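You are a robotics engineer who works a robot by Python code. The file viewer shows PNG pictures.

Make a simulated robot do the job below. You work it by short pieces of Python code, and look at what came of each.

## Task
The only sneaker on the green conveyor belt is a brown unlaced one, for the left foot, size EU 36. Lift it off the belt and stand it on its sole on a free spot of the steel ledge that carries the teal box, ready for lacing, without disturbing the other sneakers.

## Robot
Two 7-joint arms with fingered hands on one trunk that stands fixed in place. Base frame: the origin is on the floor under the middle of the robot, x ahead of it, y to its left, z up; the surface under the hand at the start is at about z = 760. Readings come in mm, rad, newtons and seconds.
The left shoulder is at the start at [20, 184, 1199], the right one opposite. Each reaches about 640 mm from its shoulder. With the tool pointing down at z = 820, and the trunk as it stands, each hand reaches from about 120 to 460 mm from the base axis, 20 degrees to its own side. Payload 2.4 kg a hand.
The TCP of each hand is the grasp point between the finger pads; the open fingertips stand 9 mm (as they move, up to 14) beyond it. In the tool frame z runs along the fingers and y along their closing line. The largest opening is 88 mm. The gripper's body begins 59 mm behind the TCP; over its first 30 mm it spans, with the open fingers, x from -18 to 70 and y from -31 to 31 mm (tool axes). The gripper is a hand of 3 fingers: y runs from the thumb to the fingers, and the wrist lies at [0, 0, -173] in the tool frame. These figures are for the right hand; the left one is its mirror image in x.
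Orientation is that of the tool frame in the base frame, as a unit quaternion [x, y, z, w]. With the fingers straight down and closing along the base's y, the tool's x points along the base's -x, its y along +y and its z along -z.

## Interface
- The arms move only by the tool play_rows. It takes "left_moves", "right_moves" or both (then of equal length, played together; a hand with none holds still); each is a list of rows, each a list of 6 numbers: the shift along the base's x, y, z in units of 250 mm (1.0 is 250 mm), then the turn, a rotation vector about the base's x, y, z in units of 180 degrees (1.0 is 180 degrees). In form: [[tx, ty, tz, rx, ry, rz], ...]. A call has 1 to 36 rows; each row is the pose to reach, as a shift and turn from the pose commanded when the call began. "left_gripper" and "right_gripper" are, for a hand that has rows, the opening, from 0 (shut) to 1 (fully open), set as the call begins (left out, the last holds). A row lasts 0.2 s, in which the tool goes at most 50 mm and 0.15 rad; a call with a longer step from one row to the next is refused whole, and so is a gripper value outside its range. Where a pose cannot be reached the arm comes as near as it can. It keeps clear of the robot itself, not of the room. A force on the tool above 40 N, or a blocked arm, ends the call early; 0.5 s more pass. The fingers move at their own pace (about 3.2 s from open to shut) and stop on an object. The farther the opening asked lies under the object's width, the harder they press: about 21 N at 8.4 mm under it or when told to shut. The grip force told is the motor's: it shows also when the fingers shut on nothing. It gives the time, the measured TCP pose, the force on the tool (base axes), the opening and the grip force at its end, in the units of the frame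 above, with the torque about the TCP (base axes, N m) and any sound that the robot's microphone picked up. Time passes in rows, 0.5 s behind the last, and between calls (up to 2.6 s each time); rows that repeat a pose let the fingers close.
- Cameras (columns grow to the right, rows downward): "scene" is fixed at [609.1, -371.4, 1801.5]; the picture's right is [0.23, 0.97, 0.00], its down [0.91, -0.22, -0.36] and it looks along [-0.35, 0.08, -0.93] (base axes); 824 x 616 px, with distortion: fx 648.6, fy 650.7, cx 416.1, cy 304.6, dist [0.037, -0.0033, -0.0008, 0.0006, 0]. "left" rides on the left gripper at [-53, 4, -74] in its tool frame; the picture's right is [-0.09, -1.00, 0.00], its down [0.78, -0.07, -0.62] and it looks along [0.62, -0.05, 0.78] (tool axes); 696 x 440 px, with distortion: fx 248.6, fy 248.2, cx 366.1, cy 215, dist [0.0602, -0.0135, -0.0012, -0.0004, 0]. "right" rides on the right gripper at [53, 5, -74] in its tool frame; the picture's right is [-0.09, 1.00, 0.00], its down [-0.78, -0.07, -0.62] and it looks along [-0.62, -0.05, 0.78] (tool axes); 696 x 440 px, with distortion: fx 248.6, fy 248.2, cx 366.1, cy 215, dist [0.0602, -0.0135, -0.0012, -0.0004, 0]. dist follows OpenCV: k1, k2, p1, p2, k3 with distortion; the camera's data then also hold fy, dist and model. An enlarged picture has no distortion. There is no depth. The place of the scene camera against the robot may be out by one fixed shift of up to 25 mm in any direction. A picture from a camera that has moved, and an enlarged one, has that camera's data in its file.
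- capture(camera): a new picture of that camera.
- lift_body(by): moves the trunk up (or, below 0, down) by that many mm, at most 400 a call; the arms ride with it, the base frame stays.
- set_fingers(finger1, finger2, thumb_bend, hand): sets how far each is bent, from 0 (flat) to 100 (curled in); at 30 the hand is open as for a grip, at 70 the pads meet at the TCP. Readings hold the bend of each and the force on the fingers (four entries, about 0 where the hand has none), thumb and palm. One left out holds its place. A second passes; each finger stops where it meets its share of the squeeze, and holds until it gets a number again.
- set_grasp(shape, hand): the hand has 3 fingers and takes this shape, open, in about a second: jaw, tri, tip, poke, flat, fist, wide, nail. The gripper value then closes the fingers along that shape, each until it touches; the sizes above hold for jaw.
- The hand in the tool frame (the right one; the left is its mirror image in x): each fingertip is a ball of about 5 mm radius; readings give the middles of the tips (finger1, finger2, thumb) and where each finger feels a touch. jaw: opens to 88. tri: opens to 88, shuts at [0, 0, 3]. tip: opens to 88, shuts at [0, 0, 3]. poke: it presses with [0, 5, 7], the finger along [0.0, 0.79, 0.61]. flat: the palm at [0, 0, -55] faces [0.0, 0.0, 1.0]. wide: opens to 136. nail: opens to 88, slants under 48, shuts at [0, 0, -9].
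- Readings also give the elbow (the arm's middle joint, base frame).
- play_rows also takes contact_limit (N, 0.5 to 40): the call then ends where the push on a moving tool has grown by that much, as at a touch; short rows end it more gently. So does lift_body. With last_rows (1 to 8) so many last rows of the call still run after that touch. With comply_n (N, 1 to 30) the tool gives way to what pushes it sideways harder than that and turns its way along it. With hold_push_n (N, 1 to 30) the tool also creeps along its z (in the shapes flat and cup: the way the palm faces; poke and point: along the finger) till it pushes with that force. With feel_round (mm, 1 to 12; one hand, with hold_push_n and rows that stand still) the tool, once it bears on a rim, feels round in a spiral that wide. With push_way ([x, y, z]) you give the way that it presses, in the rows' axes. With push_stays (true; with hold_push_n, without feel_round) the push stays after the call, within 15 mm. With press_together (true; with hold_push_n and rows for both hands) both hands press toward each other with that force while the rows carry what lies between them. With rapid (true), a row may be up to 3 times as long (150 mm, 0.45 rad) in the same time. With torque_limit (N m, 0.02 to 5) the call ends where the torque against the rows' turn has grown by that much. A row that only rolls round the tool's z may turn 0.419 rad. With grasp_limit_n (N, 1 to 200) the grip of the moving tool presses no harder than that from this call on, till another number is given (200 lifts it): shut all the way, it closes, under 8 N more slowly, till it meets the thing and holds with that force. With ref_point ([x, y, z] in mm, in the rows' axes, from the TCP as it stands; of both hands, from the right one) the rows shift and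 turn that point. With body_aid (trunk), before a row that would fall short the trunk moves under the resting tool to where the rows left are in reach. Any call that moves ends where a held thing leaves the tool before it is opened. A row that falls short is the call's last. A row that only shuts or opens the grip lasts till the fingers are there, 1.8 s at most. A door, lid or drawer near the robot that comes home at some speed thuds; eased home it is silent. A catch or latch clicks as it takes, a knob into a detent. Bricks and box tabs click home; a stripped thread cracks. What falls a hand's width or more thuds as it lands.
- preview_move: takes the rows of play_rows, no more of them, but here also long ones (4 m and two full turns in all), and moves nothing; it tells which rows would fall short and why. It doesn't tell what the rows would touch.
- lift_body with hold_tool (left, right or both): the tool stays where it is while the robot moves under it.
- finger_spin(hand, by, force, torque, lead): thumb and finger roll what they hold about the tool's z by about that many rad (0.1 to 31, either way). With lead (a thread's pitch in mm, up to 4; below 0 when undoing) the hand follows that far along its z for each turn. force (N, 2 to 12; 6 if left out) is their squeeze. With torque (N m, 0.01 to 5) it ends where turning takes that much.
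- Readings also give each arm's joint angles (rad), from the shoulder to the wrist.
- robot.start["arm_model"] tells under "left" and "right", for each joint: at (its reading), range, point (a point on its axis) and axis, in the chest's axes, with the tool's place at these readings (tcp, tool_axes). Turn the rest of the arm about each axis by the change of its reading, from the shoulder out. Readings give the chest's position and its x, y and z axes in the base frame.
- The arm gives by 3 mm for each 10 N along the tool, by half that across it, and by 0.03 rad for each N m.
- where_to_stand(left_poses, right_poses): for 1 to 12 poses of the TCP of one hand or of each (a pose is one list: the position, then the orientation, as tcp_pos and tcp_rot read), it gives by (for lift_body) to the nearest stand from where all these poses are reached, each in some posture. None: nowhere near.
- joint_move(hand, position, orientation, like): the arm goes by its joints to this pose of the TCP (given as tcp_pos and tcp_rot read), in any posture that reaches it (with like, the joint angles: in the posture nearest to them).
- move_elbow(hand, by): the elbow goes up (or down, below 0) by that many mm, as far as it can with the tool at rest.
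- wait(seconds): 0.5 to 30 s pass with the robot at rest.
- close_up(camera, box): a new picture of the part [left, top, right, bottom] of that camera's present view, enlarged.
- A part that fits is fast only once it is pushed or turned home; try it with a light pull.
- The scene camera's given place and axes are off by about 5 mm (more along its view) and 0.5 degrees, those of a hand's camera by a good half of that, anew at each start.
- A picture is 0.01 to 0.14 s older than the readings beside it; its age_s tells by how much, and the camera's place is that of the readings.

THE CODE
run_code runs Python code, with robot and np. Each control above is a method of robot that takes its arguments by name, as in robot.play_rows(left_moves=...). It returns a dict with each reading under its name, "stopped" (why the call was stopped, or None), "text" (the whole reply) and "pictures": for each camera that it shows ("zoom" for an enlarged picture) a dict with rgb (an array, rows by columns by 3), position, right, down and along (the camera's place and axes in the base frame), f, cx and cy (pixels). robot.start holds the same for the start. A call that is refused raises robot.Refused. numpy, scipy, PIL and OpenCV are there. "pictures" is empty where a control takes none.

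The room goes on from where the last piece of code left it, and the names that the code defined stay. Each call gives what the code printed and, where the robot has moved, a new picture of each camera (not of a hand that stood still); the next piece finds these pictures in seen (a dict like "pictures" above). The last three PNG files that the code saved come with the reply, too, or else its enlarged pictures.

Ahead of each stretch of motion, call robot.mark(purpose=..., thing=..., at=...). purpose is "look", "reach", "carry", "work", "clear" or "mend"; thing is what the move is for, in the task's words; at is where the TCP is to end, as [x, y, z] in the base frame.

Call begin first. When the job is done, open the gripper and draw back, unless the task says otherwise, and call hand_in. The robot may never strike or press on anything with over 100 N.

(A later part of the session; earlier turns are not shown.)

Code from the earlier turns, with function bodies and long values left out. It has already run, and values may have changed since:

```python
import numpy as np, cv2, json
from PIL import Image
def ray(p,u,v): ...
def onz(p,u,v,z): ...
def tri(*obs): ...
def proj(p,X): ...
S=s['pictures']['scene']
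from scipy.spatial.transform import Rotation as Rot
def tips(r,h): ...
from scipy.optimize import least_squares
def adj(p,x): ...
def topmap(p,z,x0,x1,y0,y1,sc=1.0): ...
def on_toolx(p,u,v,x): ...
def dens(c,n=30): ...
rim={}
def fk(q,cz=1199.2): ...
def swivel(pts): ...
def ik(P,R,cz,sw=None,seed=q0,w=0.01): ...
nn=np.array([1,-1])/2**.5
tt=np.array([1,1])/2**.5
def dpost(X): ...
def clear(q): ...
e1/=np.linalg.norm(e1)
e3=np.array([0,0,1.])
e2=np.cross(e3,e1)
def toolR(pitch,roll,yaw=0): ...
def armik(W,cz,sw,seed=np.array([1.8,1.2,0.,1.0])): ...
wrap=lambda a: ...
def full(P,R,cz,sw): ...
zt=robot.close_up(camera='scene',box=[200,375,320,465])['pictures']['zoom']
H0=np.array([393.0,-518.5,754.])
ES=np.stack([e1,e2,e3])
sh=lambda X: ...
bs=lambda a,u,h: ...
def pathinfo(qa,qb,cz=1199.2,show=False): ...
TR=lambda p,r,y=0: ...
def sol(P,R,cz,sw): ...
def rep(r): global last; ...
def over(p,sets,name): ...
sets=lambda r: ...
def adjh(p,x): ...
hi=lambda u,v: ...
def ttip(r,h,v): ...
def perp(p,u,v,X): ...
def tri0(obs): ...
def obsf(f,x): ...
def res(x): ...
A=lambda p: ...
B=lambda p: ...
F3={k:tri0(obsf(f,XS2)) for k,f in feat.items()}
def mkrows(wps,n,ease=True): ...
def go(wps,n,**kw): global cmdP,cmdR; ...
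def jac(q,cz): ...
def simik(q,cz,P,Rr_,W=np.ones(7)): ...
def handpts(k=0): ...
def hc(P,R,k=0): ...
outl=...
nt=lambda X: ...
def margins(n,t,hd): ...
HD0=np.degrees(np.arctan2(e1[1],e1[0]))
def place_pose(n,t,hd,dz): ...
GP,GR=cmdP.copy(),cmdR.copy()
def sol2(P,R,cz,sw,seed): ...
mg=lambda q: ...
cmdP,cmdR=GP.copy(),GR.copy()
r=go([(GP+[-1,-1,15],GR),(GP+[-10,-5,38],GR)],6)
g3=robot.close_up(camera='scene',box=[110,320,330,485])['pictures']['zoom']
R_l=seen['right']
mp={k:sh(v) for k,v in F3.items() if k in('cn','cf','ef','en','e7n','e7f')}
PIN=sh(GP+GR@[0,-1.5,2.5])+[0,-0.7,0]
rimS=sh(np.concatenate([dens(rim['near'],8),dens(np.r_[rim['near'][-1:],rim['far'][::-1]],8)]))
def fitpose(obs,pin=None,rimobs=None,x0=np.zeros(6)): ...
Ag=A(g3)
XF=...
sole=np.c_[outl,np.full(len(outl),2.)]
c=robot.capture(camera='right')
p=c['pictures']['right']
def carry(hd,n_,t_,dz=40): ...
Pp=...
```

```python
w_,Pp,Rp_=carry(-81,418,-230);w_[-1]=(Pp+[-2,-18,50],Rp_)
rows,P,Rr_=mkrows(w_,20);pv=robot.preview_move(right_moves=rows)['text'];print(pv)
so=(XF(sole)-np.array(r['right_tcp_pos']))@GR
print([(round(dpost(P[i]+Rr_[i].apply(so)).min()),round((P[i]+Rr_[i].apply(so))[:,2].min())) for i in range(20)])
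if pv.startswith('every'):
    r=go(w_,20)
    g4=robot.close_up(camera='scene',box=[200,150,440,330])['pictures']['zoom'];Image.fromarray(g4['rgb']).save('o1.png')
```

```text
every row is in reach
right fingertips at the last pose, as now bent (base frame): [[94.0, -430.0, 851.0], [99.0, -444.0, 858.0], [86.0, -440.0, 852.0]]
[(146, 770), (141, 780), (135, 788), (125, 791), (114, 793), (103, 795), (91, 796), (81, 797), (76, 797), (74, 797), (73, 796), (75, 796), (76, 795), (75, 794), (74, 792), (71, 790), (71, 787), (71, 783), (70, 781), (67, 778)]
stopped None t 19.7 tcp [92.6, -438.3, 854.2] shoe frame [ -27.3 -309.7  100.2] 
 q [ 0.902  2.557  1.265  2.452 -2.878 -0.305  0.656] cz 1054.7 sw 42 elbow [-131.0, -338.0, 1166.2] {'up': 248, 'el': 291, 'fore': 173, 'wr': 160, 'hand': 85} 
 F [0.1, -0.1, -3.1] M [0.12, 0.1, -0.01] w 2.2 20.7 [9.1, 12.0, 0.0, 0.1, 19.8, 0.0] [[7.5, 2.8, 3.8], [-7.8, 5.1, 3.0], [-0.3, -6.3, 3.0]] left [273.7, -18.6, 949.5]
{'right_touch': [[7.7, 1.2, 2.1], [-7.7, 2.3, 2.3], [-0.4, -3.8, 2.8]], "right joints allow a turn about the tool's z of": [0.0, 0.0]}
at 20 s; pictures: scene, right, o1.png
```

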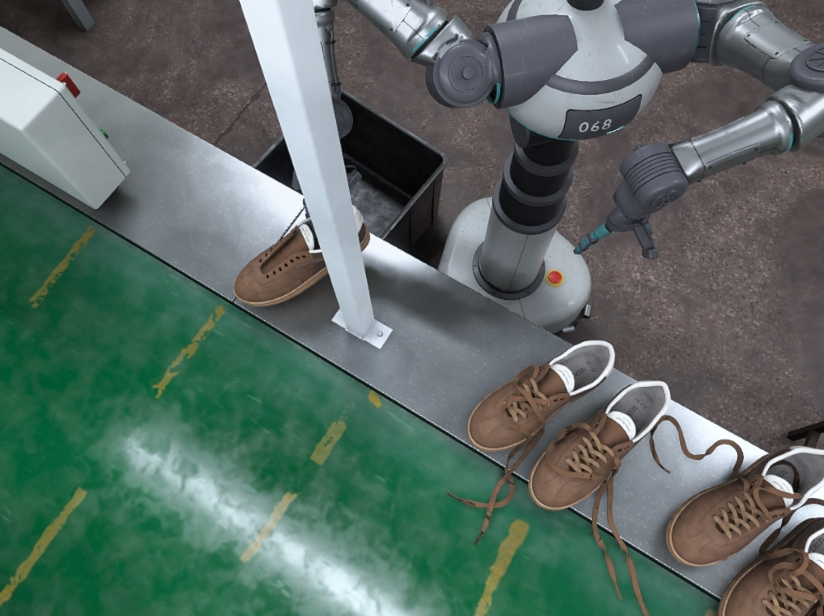

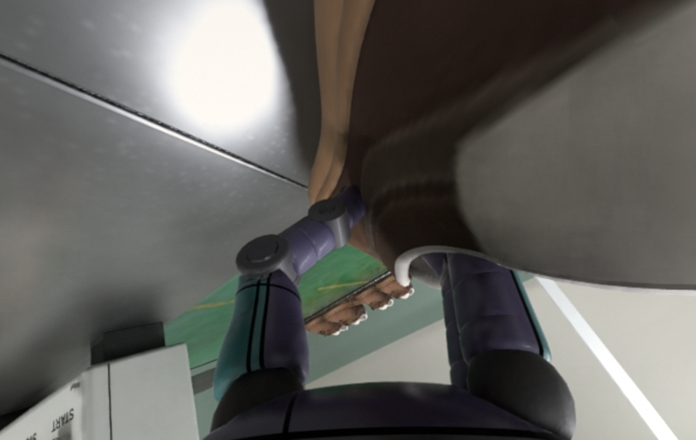

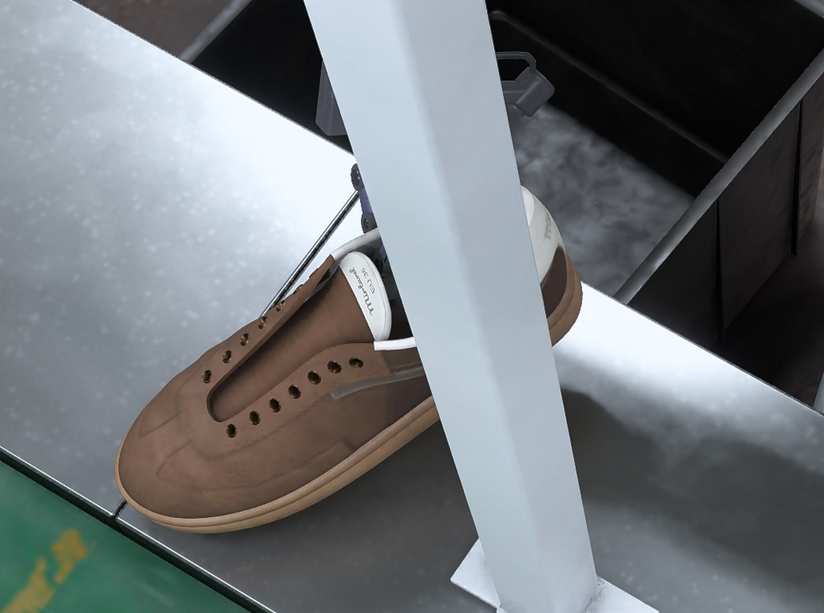

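```python
r_h=r;R_h=seen['right'];Ag=A(g4)
x,XF,Rw=fitpose([('cn',Ag,333,254),('cf',Ag,374,345),('ef',Ag,356,363),('e7n',Ag,207,375),('e7f',Ag,231,430),('cn',B(R_h),405,282)],ttip(r,'right',[0,-1.5,2.5]))
Rm=Rot.from_quat(r['right_tcp_rot']).as_matrix();Pm=np.array(r['right_tcp_pos'])
print('cmd',cmdP,Pm,np.degrees(Rot.from_matrix(Rm@cmdR.T).as_rotvec()))
so=(XF(sole)-Pm)@Rm;Rsh=Rm.T@Rw
def foot(P,R):
    X=P+so@R.T;N=nt(X)
    return np.array([N[:,0].min()-300,532-N[:,0].max(),N[:,1].min()+319,np.hypot(np.maximum(abs(N[:,0]-454)-20,0),np.maximum(abs(N[:,1]+106.5)-49,0)).min(),X[:,2].min(),X[:,2].max()]).round(1)
def target(hd,n_,t_,pit):
    Rs=Rot.from_euler('ZYX',[hd,pit,0],degrees=True).as_matrix();R0=Rot.from_euler('ZYX',[hd,0,0],degrees=True).as_matrix()
    pin=np.r_[n_*nn+t_*tt,760]+R0@(PIN-[124,0,2]);R=Rs@Rsh.T
    return pin-R@((x[:3]-Pm)@Rm),R
for hd in(-82,-78,-74):
  for pit in(11,5,0):
    Pt_,Rt_=target(hd,420,-229,pit)
    rows,P,Rr_=mkrows([(Pt_+[0,-3,14],Rt_),(Pt_,Rt_)],10)
    print(hd,pit,Pt_.round(),foot(Pt_,Rt_),robot.preview_move(right_moves=rows)['text'].split('\n')[0])
```

```text
res 1.18 pin [  91.7 -438.9  850. ] yaw,pitch(toe down +),roll(far up +) [-78.7  10.6   2.7]
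cmd [  91.303 -436.922  856.   ] [  92.6 -438.3  854.2] [ 0.036  0.146 -0.043]
-82 11 [  97. -420.  808.] [ 11.   20.3   9.1  32.6 728.8 776.1] every row is in reach
-82 5 [  96. -419.  807.] [ 13.7  15.    5.1  32.8 745.6 767.2] right hand would fall short: row 5, 6, 7, 8, 9, 10 (row 5: joint 2, 4, 5 at its end (1 is at the shoulder); short by 5.0 mm and 0.017 rad; another posture of the arm reaches the last pose; with body_aid the robot looks for a place from which the rows are in reach)
-82 0 [  96. -419.  807.] [ 16.5  11.5   2.4  33.4 760.  760. ] right hand would fall short: row 4, 5, 6, 7, 8, 9, 10 (row 4: joint 2, 4, 5 at its end (1 is at the shoulder); short by 5.0 mm and 0.035 rad; the last pose is in reach with the trunk moved by 50.0 mm; with body_aid the robot looks for a place from which the rows are in reach)
-78 11 [  94. -423.  808.] [  7.1  17.9  13.8  33.8 728.8 776.1] every row is in reach
-78 5 [  94. -422.  807.] [ 10.   12.3  10.1  34.7 745.6 767.2] right hand would fall short: row 9, 10 (row 9: joint 2, 4, 5 at its end (1 is at the shoulder); short by 6.0 mm and 0.0 rad; another posture of the arm reaches the last pose; with body_aid the robot looks for a place from which the rows are in reach)
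-78 0 [  94. -422.  807.] [ 12.9   8.6   7.7  34.8 760.  760. ] right hand would fall short: row 2, 4, 5, 6, 7, 8, 9, 10 (row 2: joint 2, 5 at its end (1 is at the shoulder); short by 3.0 mm and 0.017 rad; another posture of the arm reaches the last pose; with body_aid the robot looks for a place from which the rows are in reach)
-74 11 [  91. -426.  808.] [  3.7  14.5  18.8  35.3 728.8 776.1] every row is in reach
-74 5 [  91. -425.  807.] [  6.7   8.4  15.6  35.5 745.6 767.2] right hand would fall short: row 10 (row 10: joint 2, 5 at its end (1 is at the shoulder); short by 5.0 mm and 0.0 rad; another posture of the arm reaches the last pose; with body_aid the robot looks for a place from which the rows are in reach)
-74 0 [  91. -425.  807.] [  9.8   4.5  13.4  36.2 760.  760. ] right hand would fall short: row 3, 4, 5, 6, 7, 8, 9, 10 (row 3: joint 2, 5 at its end (1 is at the shoulder); short by 4.0 mm and 0.035 rad; another posture of the arm reaches the last pose; with body_aid the robot looks for a place from which the rows are in reach)
at 20 s; pictures: scene
```

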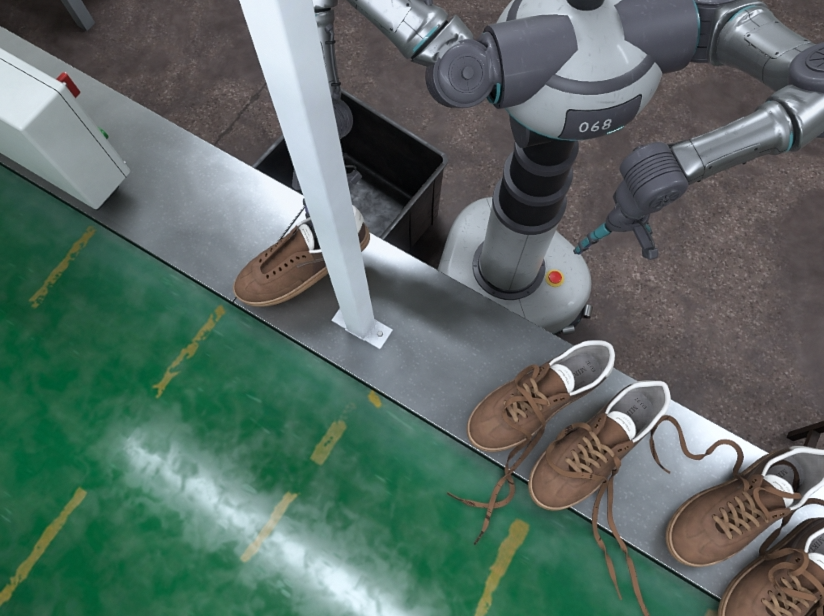

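```python
PT_=np.array([95,-420,806.5])
for mid in([94,-421.5,834],[93.5,-424,834],[93.5,-424,828]):
    w_=[(np.array(mid,float),Rp_),(PT_,Rp_)]
    pv=robot.preview_move(right_moves=mkrows(w_,12)[0])['text'];print(mid,pv)
    if pv.startswith('every'):
        r=go(w_,12,contact_limit=8)
        g5=robot.close_up(camera='scene',box=[200,170,440,350])['pictures']['zoom'];Image.fromarray(g5['rgb']).save('o1.png');break
```

```text
[94, -421.5, 834] every row is in reach
right fingertips at the last pose, as now bent (base frame): [[98.0, -413.0, 802.0], [101.0, -427.0, 809.0], [90.0, -423.0, 802.0]]
stopped None t 22.4 tcp [94.3, -420.0, 808.6] shoe frame [ -45.7 -311.2   54.6] 
 q [ 1.276  2.513  0.97   2.442 -2.878 -0.501  0.408] cz 1054.8 sw 54 elbow [-158.8, -341.0, 1093.4] {'up': 248, 'el': 317, 'fore': 172, 'wr': 159, 'hand': 77} 
 F [1.4, -0.6, 4.8] M [-0.04, 0.08, 0.02] w 2.9 20.4 [8.4, 13.0, 0.1, 0.0, 21.0, 0.0] [[7.5, 2.8, 3.8], [-7.8, 5.1, 3.0], [-0.3, -6.3, 3.0]] left [273.7, -18.2, 949.6]
{'right_touch': [[8.3, 0.5, 2.0], [-7.2, 1.7, 1.4], [-0.7, -3.3, 2.9]], "right joints allow a turn about the tool's z of": [2.793, -3.316]}
at 22 s; pictures: scene, right, o1.png
```

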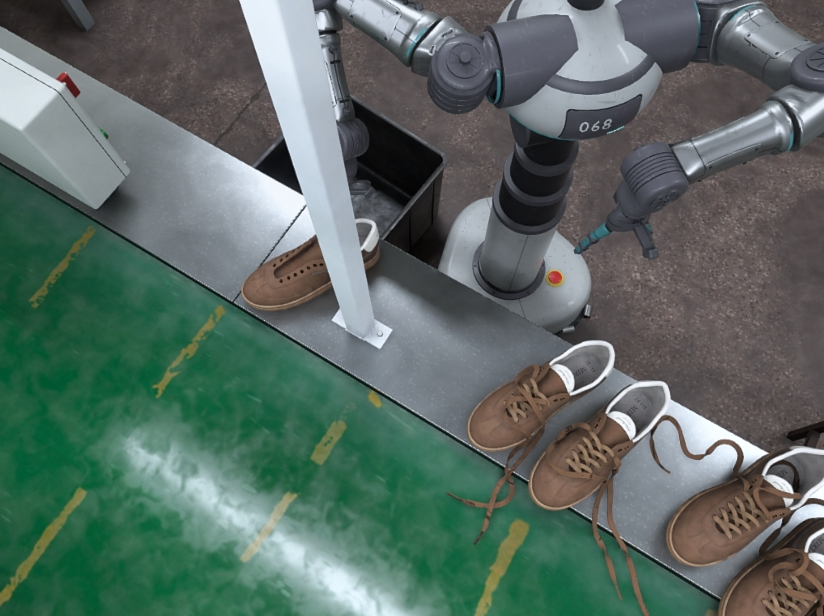

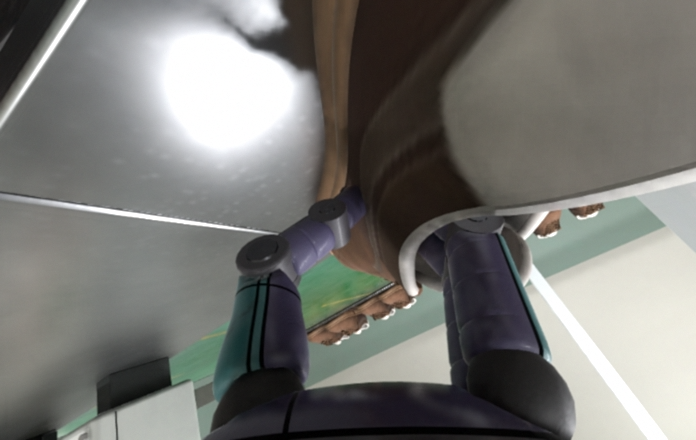

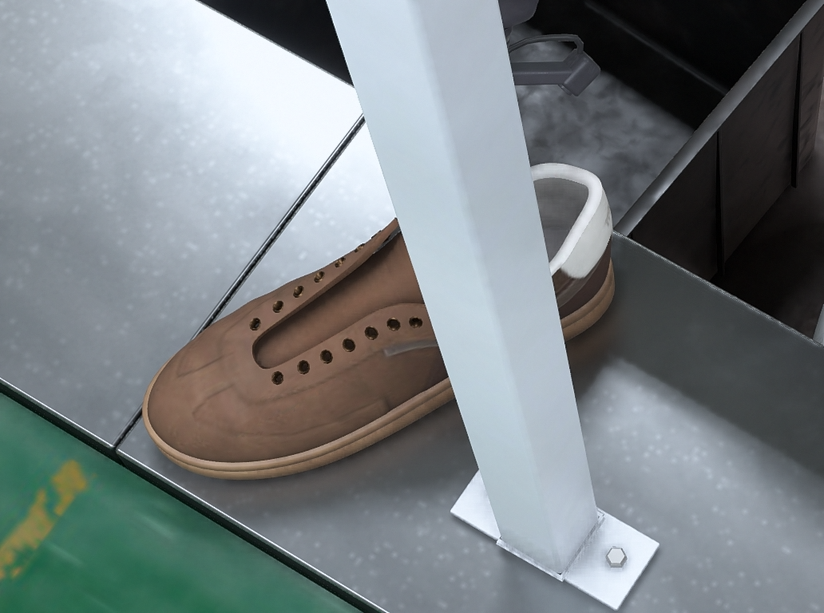

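```python
r_p=r;R_p=seen['right'];Ag=A(g5)
x,XF,Rw=fitpose([('ef',Ag,416,323),('e7n',Ag,255,324),('e7f',Ag,278,377),('patch',Ag,558,270),('cn',B(R_p),413,292)],ttip(r,'right',[0,-1.5,2.5]))
Xs=XF(sole);N=nt(Xs);print(N.min(0),N.max(0),Xs[:,2].min(),Xs[:,2].max())
O=XF([0,0,0]);Rb=ES.T@Rw.T
back=lambda P,R:(H0+Rb@(P-O),Rb@R)
print('tcp in shoe',sh(back(np.array(r['right_tcp_pos']),cmdR)[0]))
Rz=Rot.from_euler('z',-81-HD0,degrees=True).as_matrix()
for da,dh,pit in((-20,24,18),(-18,20,18),(-18,16,17)):
    w_=[(cmdP+Rz@(da*e1+1*e2+dh*e3),Rz@TR(pit,26))]
    rows,P,Rr_=mkrows(w_,5);print(robot.preview_move(right_moves=rows)['text'])
    print(hc(*back(cmdP,cmdR)))
    for i in(1,2,4):print(hc(*back(P[i],Rr_[i].as_matrix())))
    for u in(10,20,30):print(' up',hc(*back(P[-1]+[0,0,u],Rr_[-1].as_matrix())))
```

```text
res 1.17 pin [  93.8 -421.5  805.3] yaw,pitch(toe down +),roll(far up +) [-80.1   0.3   1.2]
[ 314.68  -313.133] [ 521.905 -148.688] 761.0067890189996 763.5031571425933
tcp in shoe [ 78.92  -33.155  48.705]
every row is in reach
right fingertips at the last pose, as now bent (base frame): [[96.0, -392.0, 827.0], [99.0, -407.0, 832.0], [88.0, -402.0, 826.0]]
{'f1': (6.5, 21.4), 'f2': (11.7, 5.4), 'th': (11.9, 43.4), 'palm': (11.6, 30.3), 'cam': (20.8, 74.4)}
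{'f1': (10.6, 22.3), 'f2': (14.5, 6.3), 'th': (10.1, 39.5), 'palm': (20.1, 38.2), 'cam': (27.0, 79.5)}
{'f1': (12.2, 23.5), 'f2': (16.0, 7.6), 'th': (9.4, 37.0), 'palm': (26.8, 44.1), 'cam': (33.1, 84.0)}
{'f1': (13.3, 26.4), 'f2': (18.2, 10.4), 'th': (9.1, 35.9), 'palm': (36.5, 52.9), 'cam': (43.0, 91.6)}
 up {'f1': (16.1, 23.6), 'f2': (23.2, 7.9), 'th': (10.4, 32.0), 'palm': (45.4, 61.1), 'cam': (50.8, 95.6)}
 up {'f1': (21.1, 23.4), 'f2': (30.0, 10.5), 'th': (11.3, 30.5), 'palm': (54.5, 69.2), 'cam': (59.1, 100.5)}
 up {'f1': (27.5, 26.3), 'f2': (37.8, 17.1), 'th': (16.2, 31.2), 'palm': (63.7, 77.8), 'cam': (67.3, 105.7)}
every row is in reach
right fingertips at the last pose, as now bent (base frame): [[96.0, -394.0, 823.0], [99.0, -409.0, 828.0], [88.0, -404.0, 822.0]]
{'f1': (6.5, 21.4), 'f2': (11.7, 5.4), 'th': (11.9, 43.4), 'palm': (11.6, 30.3), 'cam': (20.8, 74.4)}
{'f1': (10.2, 22.2), 'f2': (14.3, 6.3), 'th': (10.1, 40.3), 'palm': (18.9, 36.8), 'cam': (26.0, 78.7)}
{'f1': (11.6, 23.3), 'f2': (15.5, 7.4), 'th': (9.5, 38.3), 'palm': (24.6, 41.6), 'cam': (31.1, 82.3)}
{'f1': (12.8, 25.8), 'f2': (17.1, 9.8), 'th': (9.0, 36.9), 'palm': (33.1, 48.8), 'cam': (39.6, 88.5)}
 up {'f1': (15.4, 22.6), 'f2': (20.9, 6.6), 'th': (9.6, 32.1), 'palm': (41.9, 57.2), 'cam': (47.3, 92.2)}
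 up {'f1': (19.7, 21.1), 'f2': (26.9, 6.9), 'th': (10.2, 29.5), 'palm': (51.0, 65.3), 'cam': (55.2, 96.8)}
 up {'f1': (25.8, 22.9), 'f2': (34.1, 12.8), 'th': (13.6, 29.4), 'palm': (60.2, 73.8), 'cam': (63.3, 102.1)}
every row is in reach
right fingertips at the last pose, as now bent (base frame): [[96.0, -394.0, 819.0], [99.0, -409.0, 824.0], [88.0, -404.0, 818.0]]
{'f1': (6.5, 21.4), 'f2': (11.7, 5.4), 'th': (11.9, 43.4), 'palm': (11.6, 30.3), 'cam': (20.8, 74.4)}
{'f1': (9.7, 22.6), 'f2': (14.0, 6.6), 'th': (10.2, 41.5), 'palm': (17.9, 35.6), 'cam': (25.4, 78.2)}
{'f1': (10.8, 24.0), 'f2': (15.1, 8.0), 'th': (9.6, 40.2), 'palm': (22.8, 39.4), 'cam': (29.7, 81.5)}
{'f1': (11.9, 26.7), 'f2': (16.4, 10.7), 'th': (9.1, 39.4), 'palm': (30.1, 45.1), 'cam': (37.2, 86.8)}
 up {'f1': (14.4, 23.7), 'f2': (19.0, 7.7), 'th': (8.9, 34.0), 'palm': (38.9, 53.3), 'cam': (44.8, 90.3)}
 up {'f1': (17.8, 21.2), 'f2': (24.2, 5.8), 'th': (10.2, 30.4), 'palm': (47.9, 61.7), 'cam': (52.8, 94.6)}
 up {'f1': (23.3, 21.8), 'f2': (31.1, 9.8), 'th': (11.8, 29.3), 'palm': (57.2, 70.0), 'cam': (60.8, 99.8)}
at 22 s; pictures: scene
```

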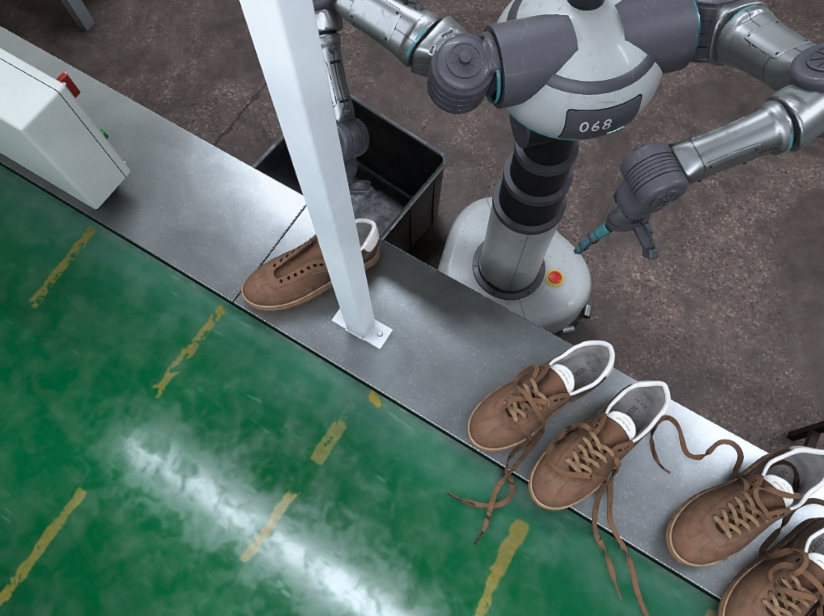

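```python
R18=Rz@TR(18,26);R15=Rz@TR(14,26);R10=Rz@TR(9,26)
base=cmdP.copy()
wa=[(base+Rz@(-19*e1+e2+24*e3),R18),(base+Rz@(-22*e1+e2+52*e3),R15)]
wb=[(base+Rz@(-22*e1+e2+85*e3),R10)]
pv=robot.preview_move(right_moves=mkrows(wa+wb,12)[0])['text'];print(pv)
if pv.startswith('every'):
    robot.mark(purpose='clear',thing='brown unlaced sneaker on the steel ledge',at=(wb[0][0]+[0,0,100]).round().tolist())
    r=robot.play_rows(right_moves=[[0]*6],right_gripper=0.45);rep(r)
    if r['right_grip_width']>35:
        r=go(wa,7)
    g6=robot.close_up(camera='scene',box=[200,170,440,350])['pictures']['zoom'];Image.fromarray(g6['rgb']).save('o1.png')
```

```text
right hand would fall short: row 8, 9, 10, 11, 12 (row 8: joint 2, 4 at its end (1 is at the shoulder); short by 8.0 mm and 0.017 rad; another posture of the arm reaches the last pose; with body_aid the robot looks for a place from which the rows are in reach)
right fingertips at the last pose, as now bent (base frame): [[95.0, -390.0, 889.0], [99.0, -405.0, 892.0], [87.0, -400.0, 887.0]]
at 22 s; pictures: scene
```

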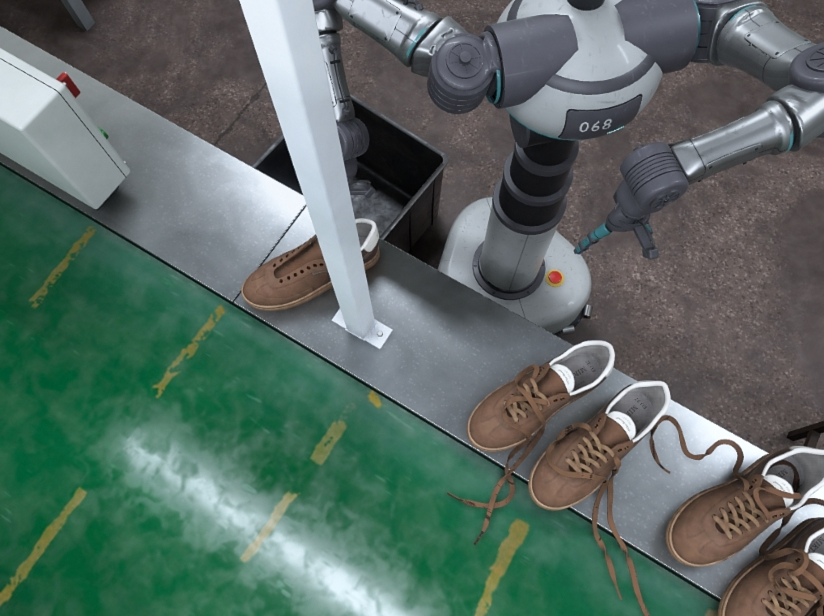

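```python
wa=[(base+Rz@(-20*e1+e2+24*e3),R18)]
robot.mark(purpose='clear',thing='brown unlaced sneaker on the steel ledge',at=(wa[0][0]+[0,0,145]).round().tolist())
r=robot.play_rows(right_moves=[[0]*6],right_gripper=0.45);rep(r)
if r['right_grip_width']>35:
    r=go(wa,5)
g6=robot.close_up(camera='scene',box=[200,170,440,350])['pictures']['zoom'];Image.fromarray(g6['rgb']).save('o1.png')
Pm=np.array(r['right_tcp_pos']);Rm=Rot.from_quat(r['right_tcp_rot']).as_matrix()
for u in(0,10,20,30):print(hc(*back(Pm+[0,0,u],Rm)))
```

```text
stopped None t 24.8 tcp [94.2, -420.2, 809.1] shoe frame [ -45.4 -311.3   55.1] 
 q [ 1.274  2.515  0.976  2.443 -2.873 -0.497  0.407] cz 1054.7 sw 54 elbow [-158.5, -343.9, 1095.0] {'up': 248, 'el': 317, 'fore': 172, 'wr': 159, 'hand': 76} 
 F [0.1, -0.2, -0.7] M [0.02, -0.02, -0.03] w 38.9 0.0 [0.0, 0.1, 0.0, 0.0, 0.0, 0.0] [[7.7, 23.4, 2.7], [-7.4, 23.4, 2.1], [0.4, -25.5, 3.6]] left [273.7, -18.5, 949.6]
stopped None t 26.2 tcp [93.7, -399.4, 831.2] shoe frame [ -65.8 -315.3   77.2] 
 q [ 0.997  2.52   1.182  2.506 -2.615 -0.349  0.424] cz 1054.7 sw 45 elbow [-140.5, -342.6, 1144.5] {'up': 248, 'el': 296, 'fore': 170, 'wr': 157, 'hand': 76} 
 F [0.5, -0.7, -0.4] M [0.0, 0.0, 0.04] w 39.5 0.0 [0.1, 0.1, 0.0, 0.0, 0.0, 0.1] [[7.5, 25.0, 3.5], [-7.5, 25.5, 2.9], [0.4, -25.5, 3.6]] left [273.8, -18.4, 949.5]
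{"right joints allow a turn about the tool's z of": [2.793, -3.665]}
{'f1': (14.2, 26.6), 'f2': (19.2, 10.6), 'th': (8.2, 35.4), 'palm': (36.6, 53.4), 'cam': (43.0, 92.0)}
{'f1': (17.1, 23.9), 'f2': (24.2, 8.3), 'th': (9.6, 31.6), 'palm': (45.5, 61.3), 'cam': (50.9, 96.1)}
{'f1': (22.0, 24.0), 'f2': (31.1, 11.2), 'th': (10.8, 30.2), 'palm': (54.7, 69.6), 'cam': (59.3, 101.0)}
{'f1': (28.3, 27.0), 'f2': (38.7, 17.9), 'th': (16.1, 31.0), 'palm': (63.8, 78.2), 'cam': (67.5, 106.1)}
at 26 s; pictures: scene, right, o1.png
```

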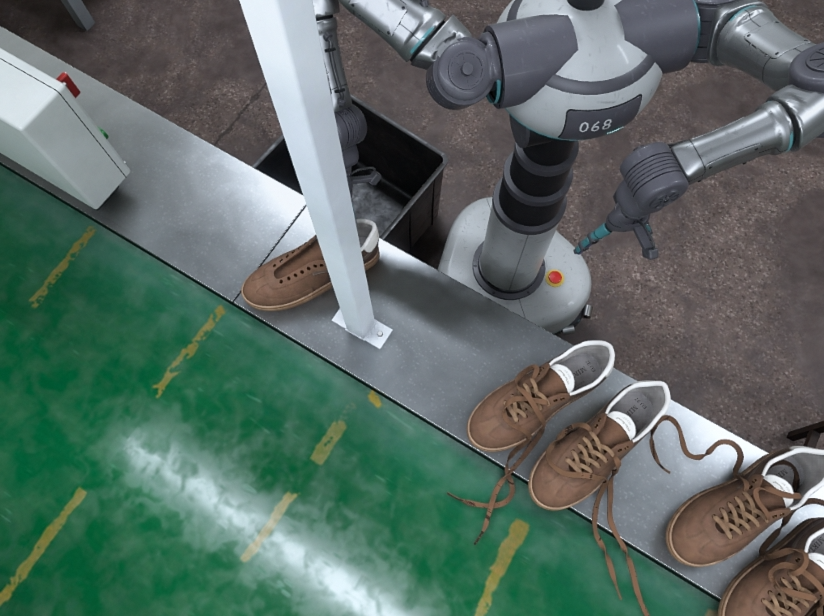

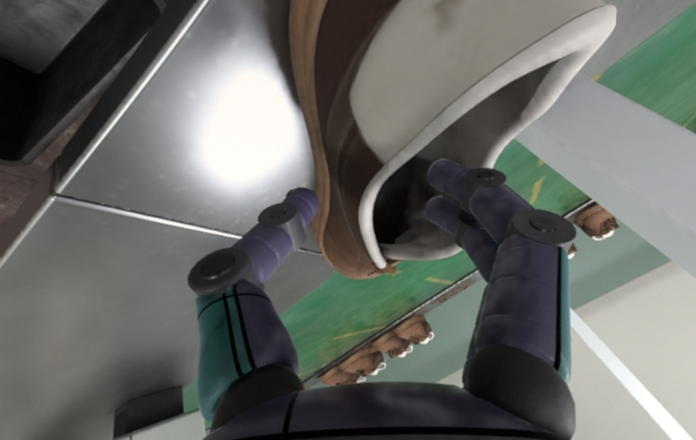

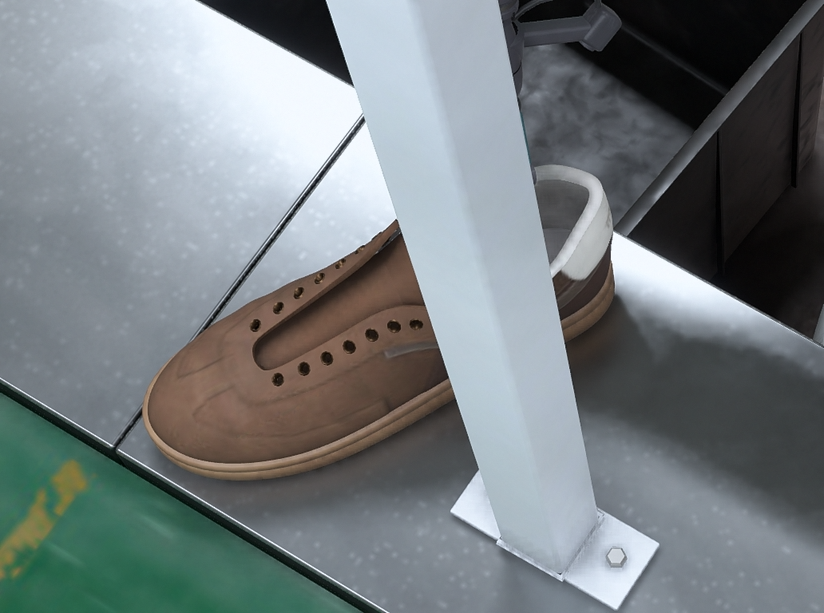

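```python
r=robot.lift_body(by=145,hold_tool='left');rep(r)
g7=robot.close_up(camera='scene',box=[200,170,440,350])['pictures']['zoom'];Image.fromarray(g7['rgb']).save('o1.png')
fin=robot.capture(camera='scene')['pictures']['scene']
Image.fromarray(np.clip(3*np.abs(fin['rgb'].astype(int)-S['rgb']),0,255).astype(np.uint8)).save('diff.png')
```

```text
stopped None t 28.9 tcp [94.4, -400.2, 975.7] shoe frame [ -65.2 -314.5  221.7] 
 q [ 0.995  2.519  1.183  2.506 -2.621 -0.349  0.433] cz 1199.0 sw 45 elbow [-134.7, -341.3, 1287.5] {'up': 248, 'el': 296, 'fore': 170, 'wr': 157, 'hand': 76} 
 F [0.3, -0.3, 0.1] M [0.02, -0.02, -0.01] w 39.5 0.1 [0.0, 0.1, 0.0, 0.0, 0.0, 0.0] [[7.5, 25.0, 3.5], [-7.5, 25.5, 2.9], [0.4, -25.5, 3.6]] left [275.1, -17.4, 948.2]
at 29 s; pictures: scene, right, o1.png, diff.png
```

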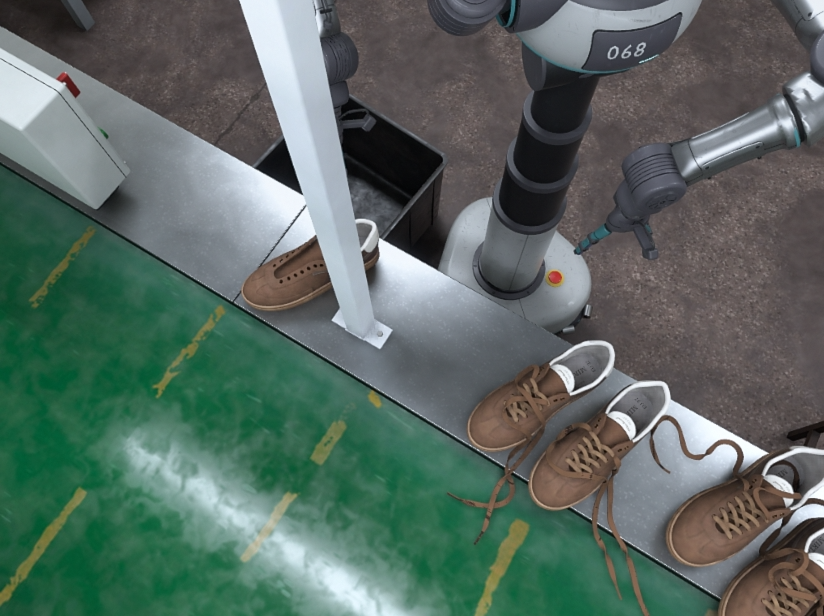

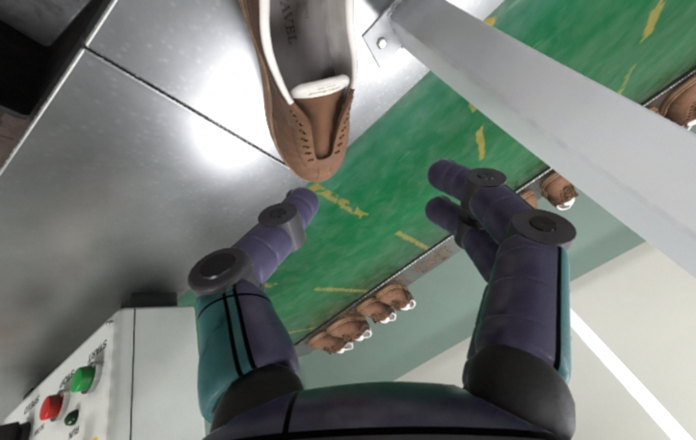

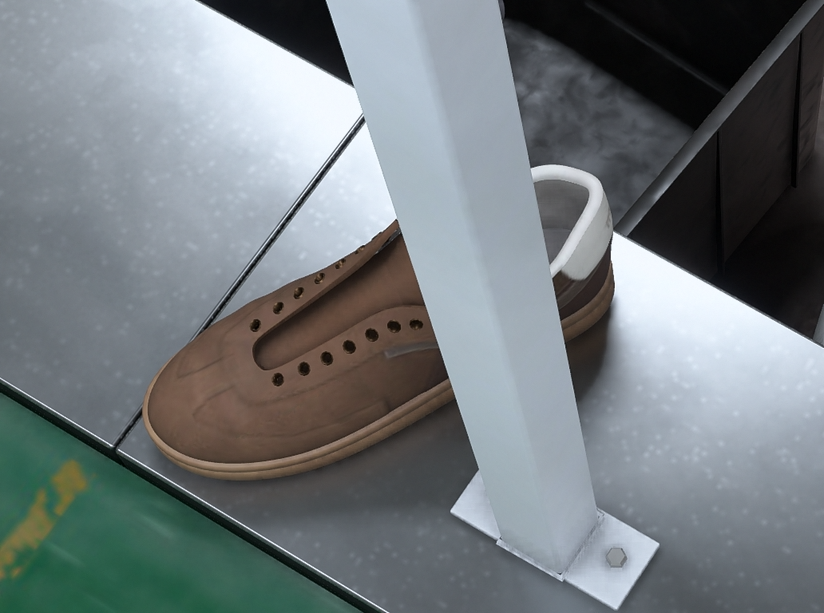

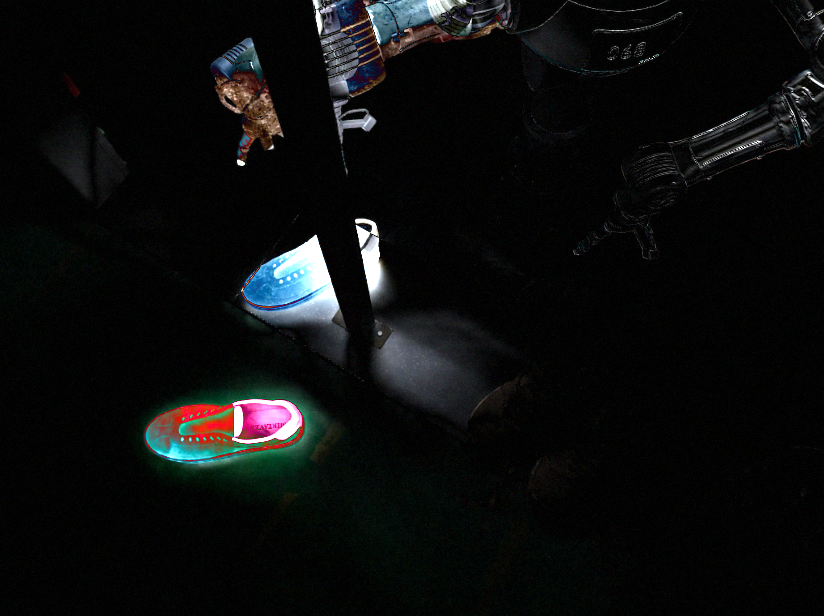

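Request:
hand_in()

```text
Handed in.
```

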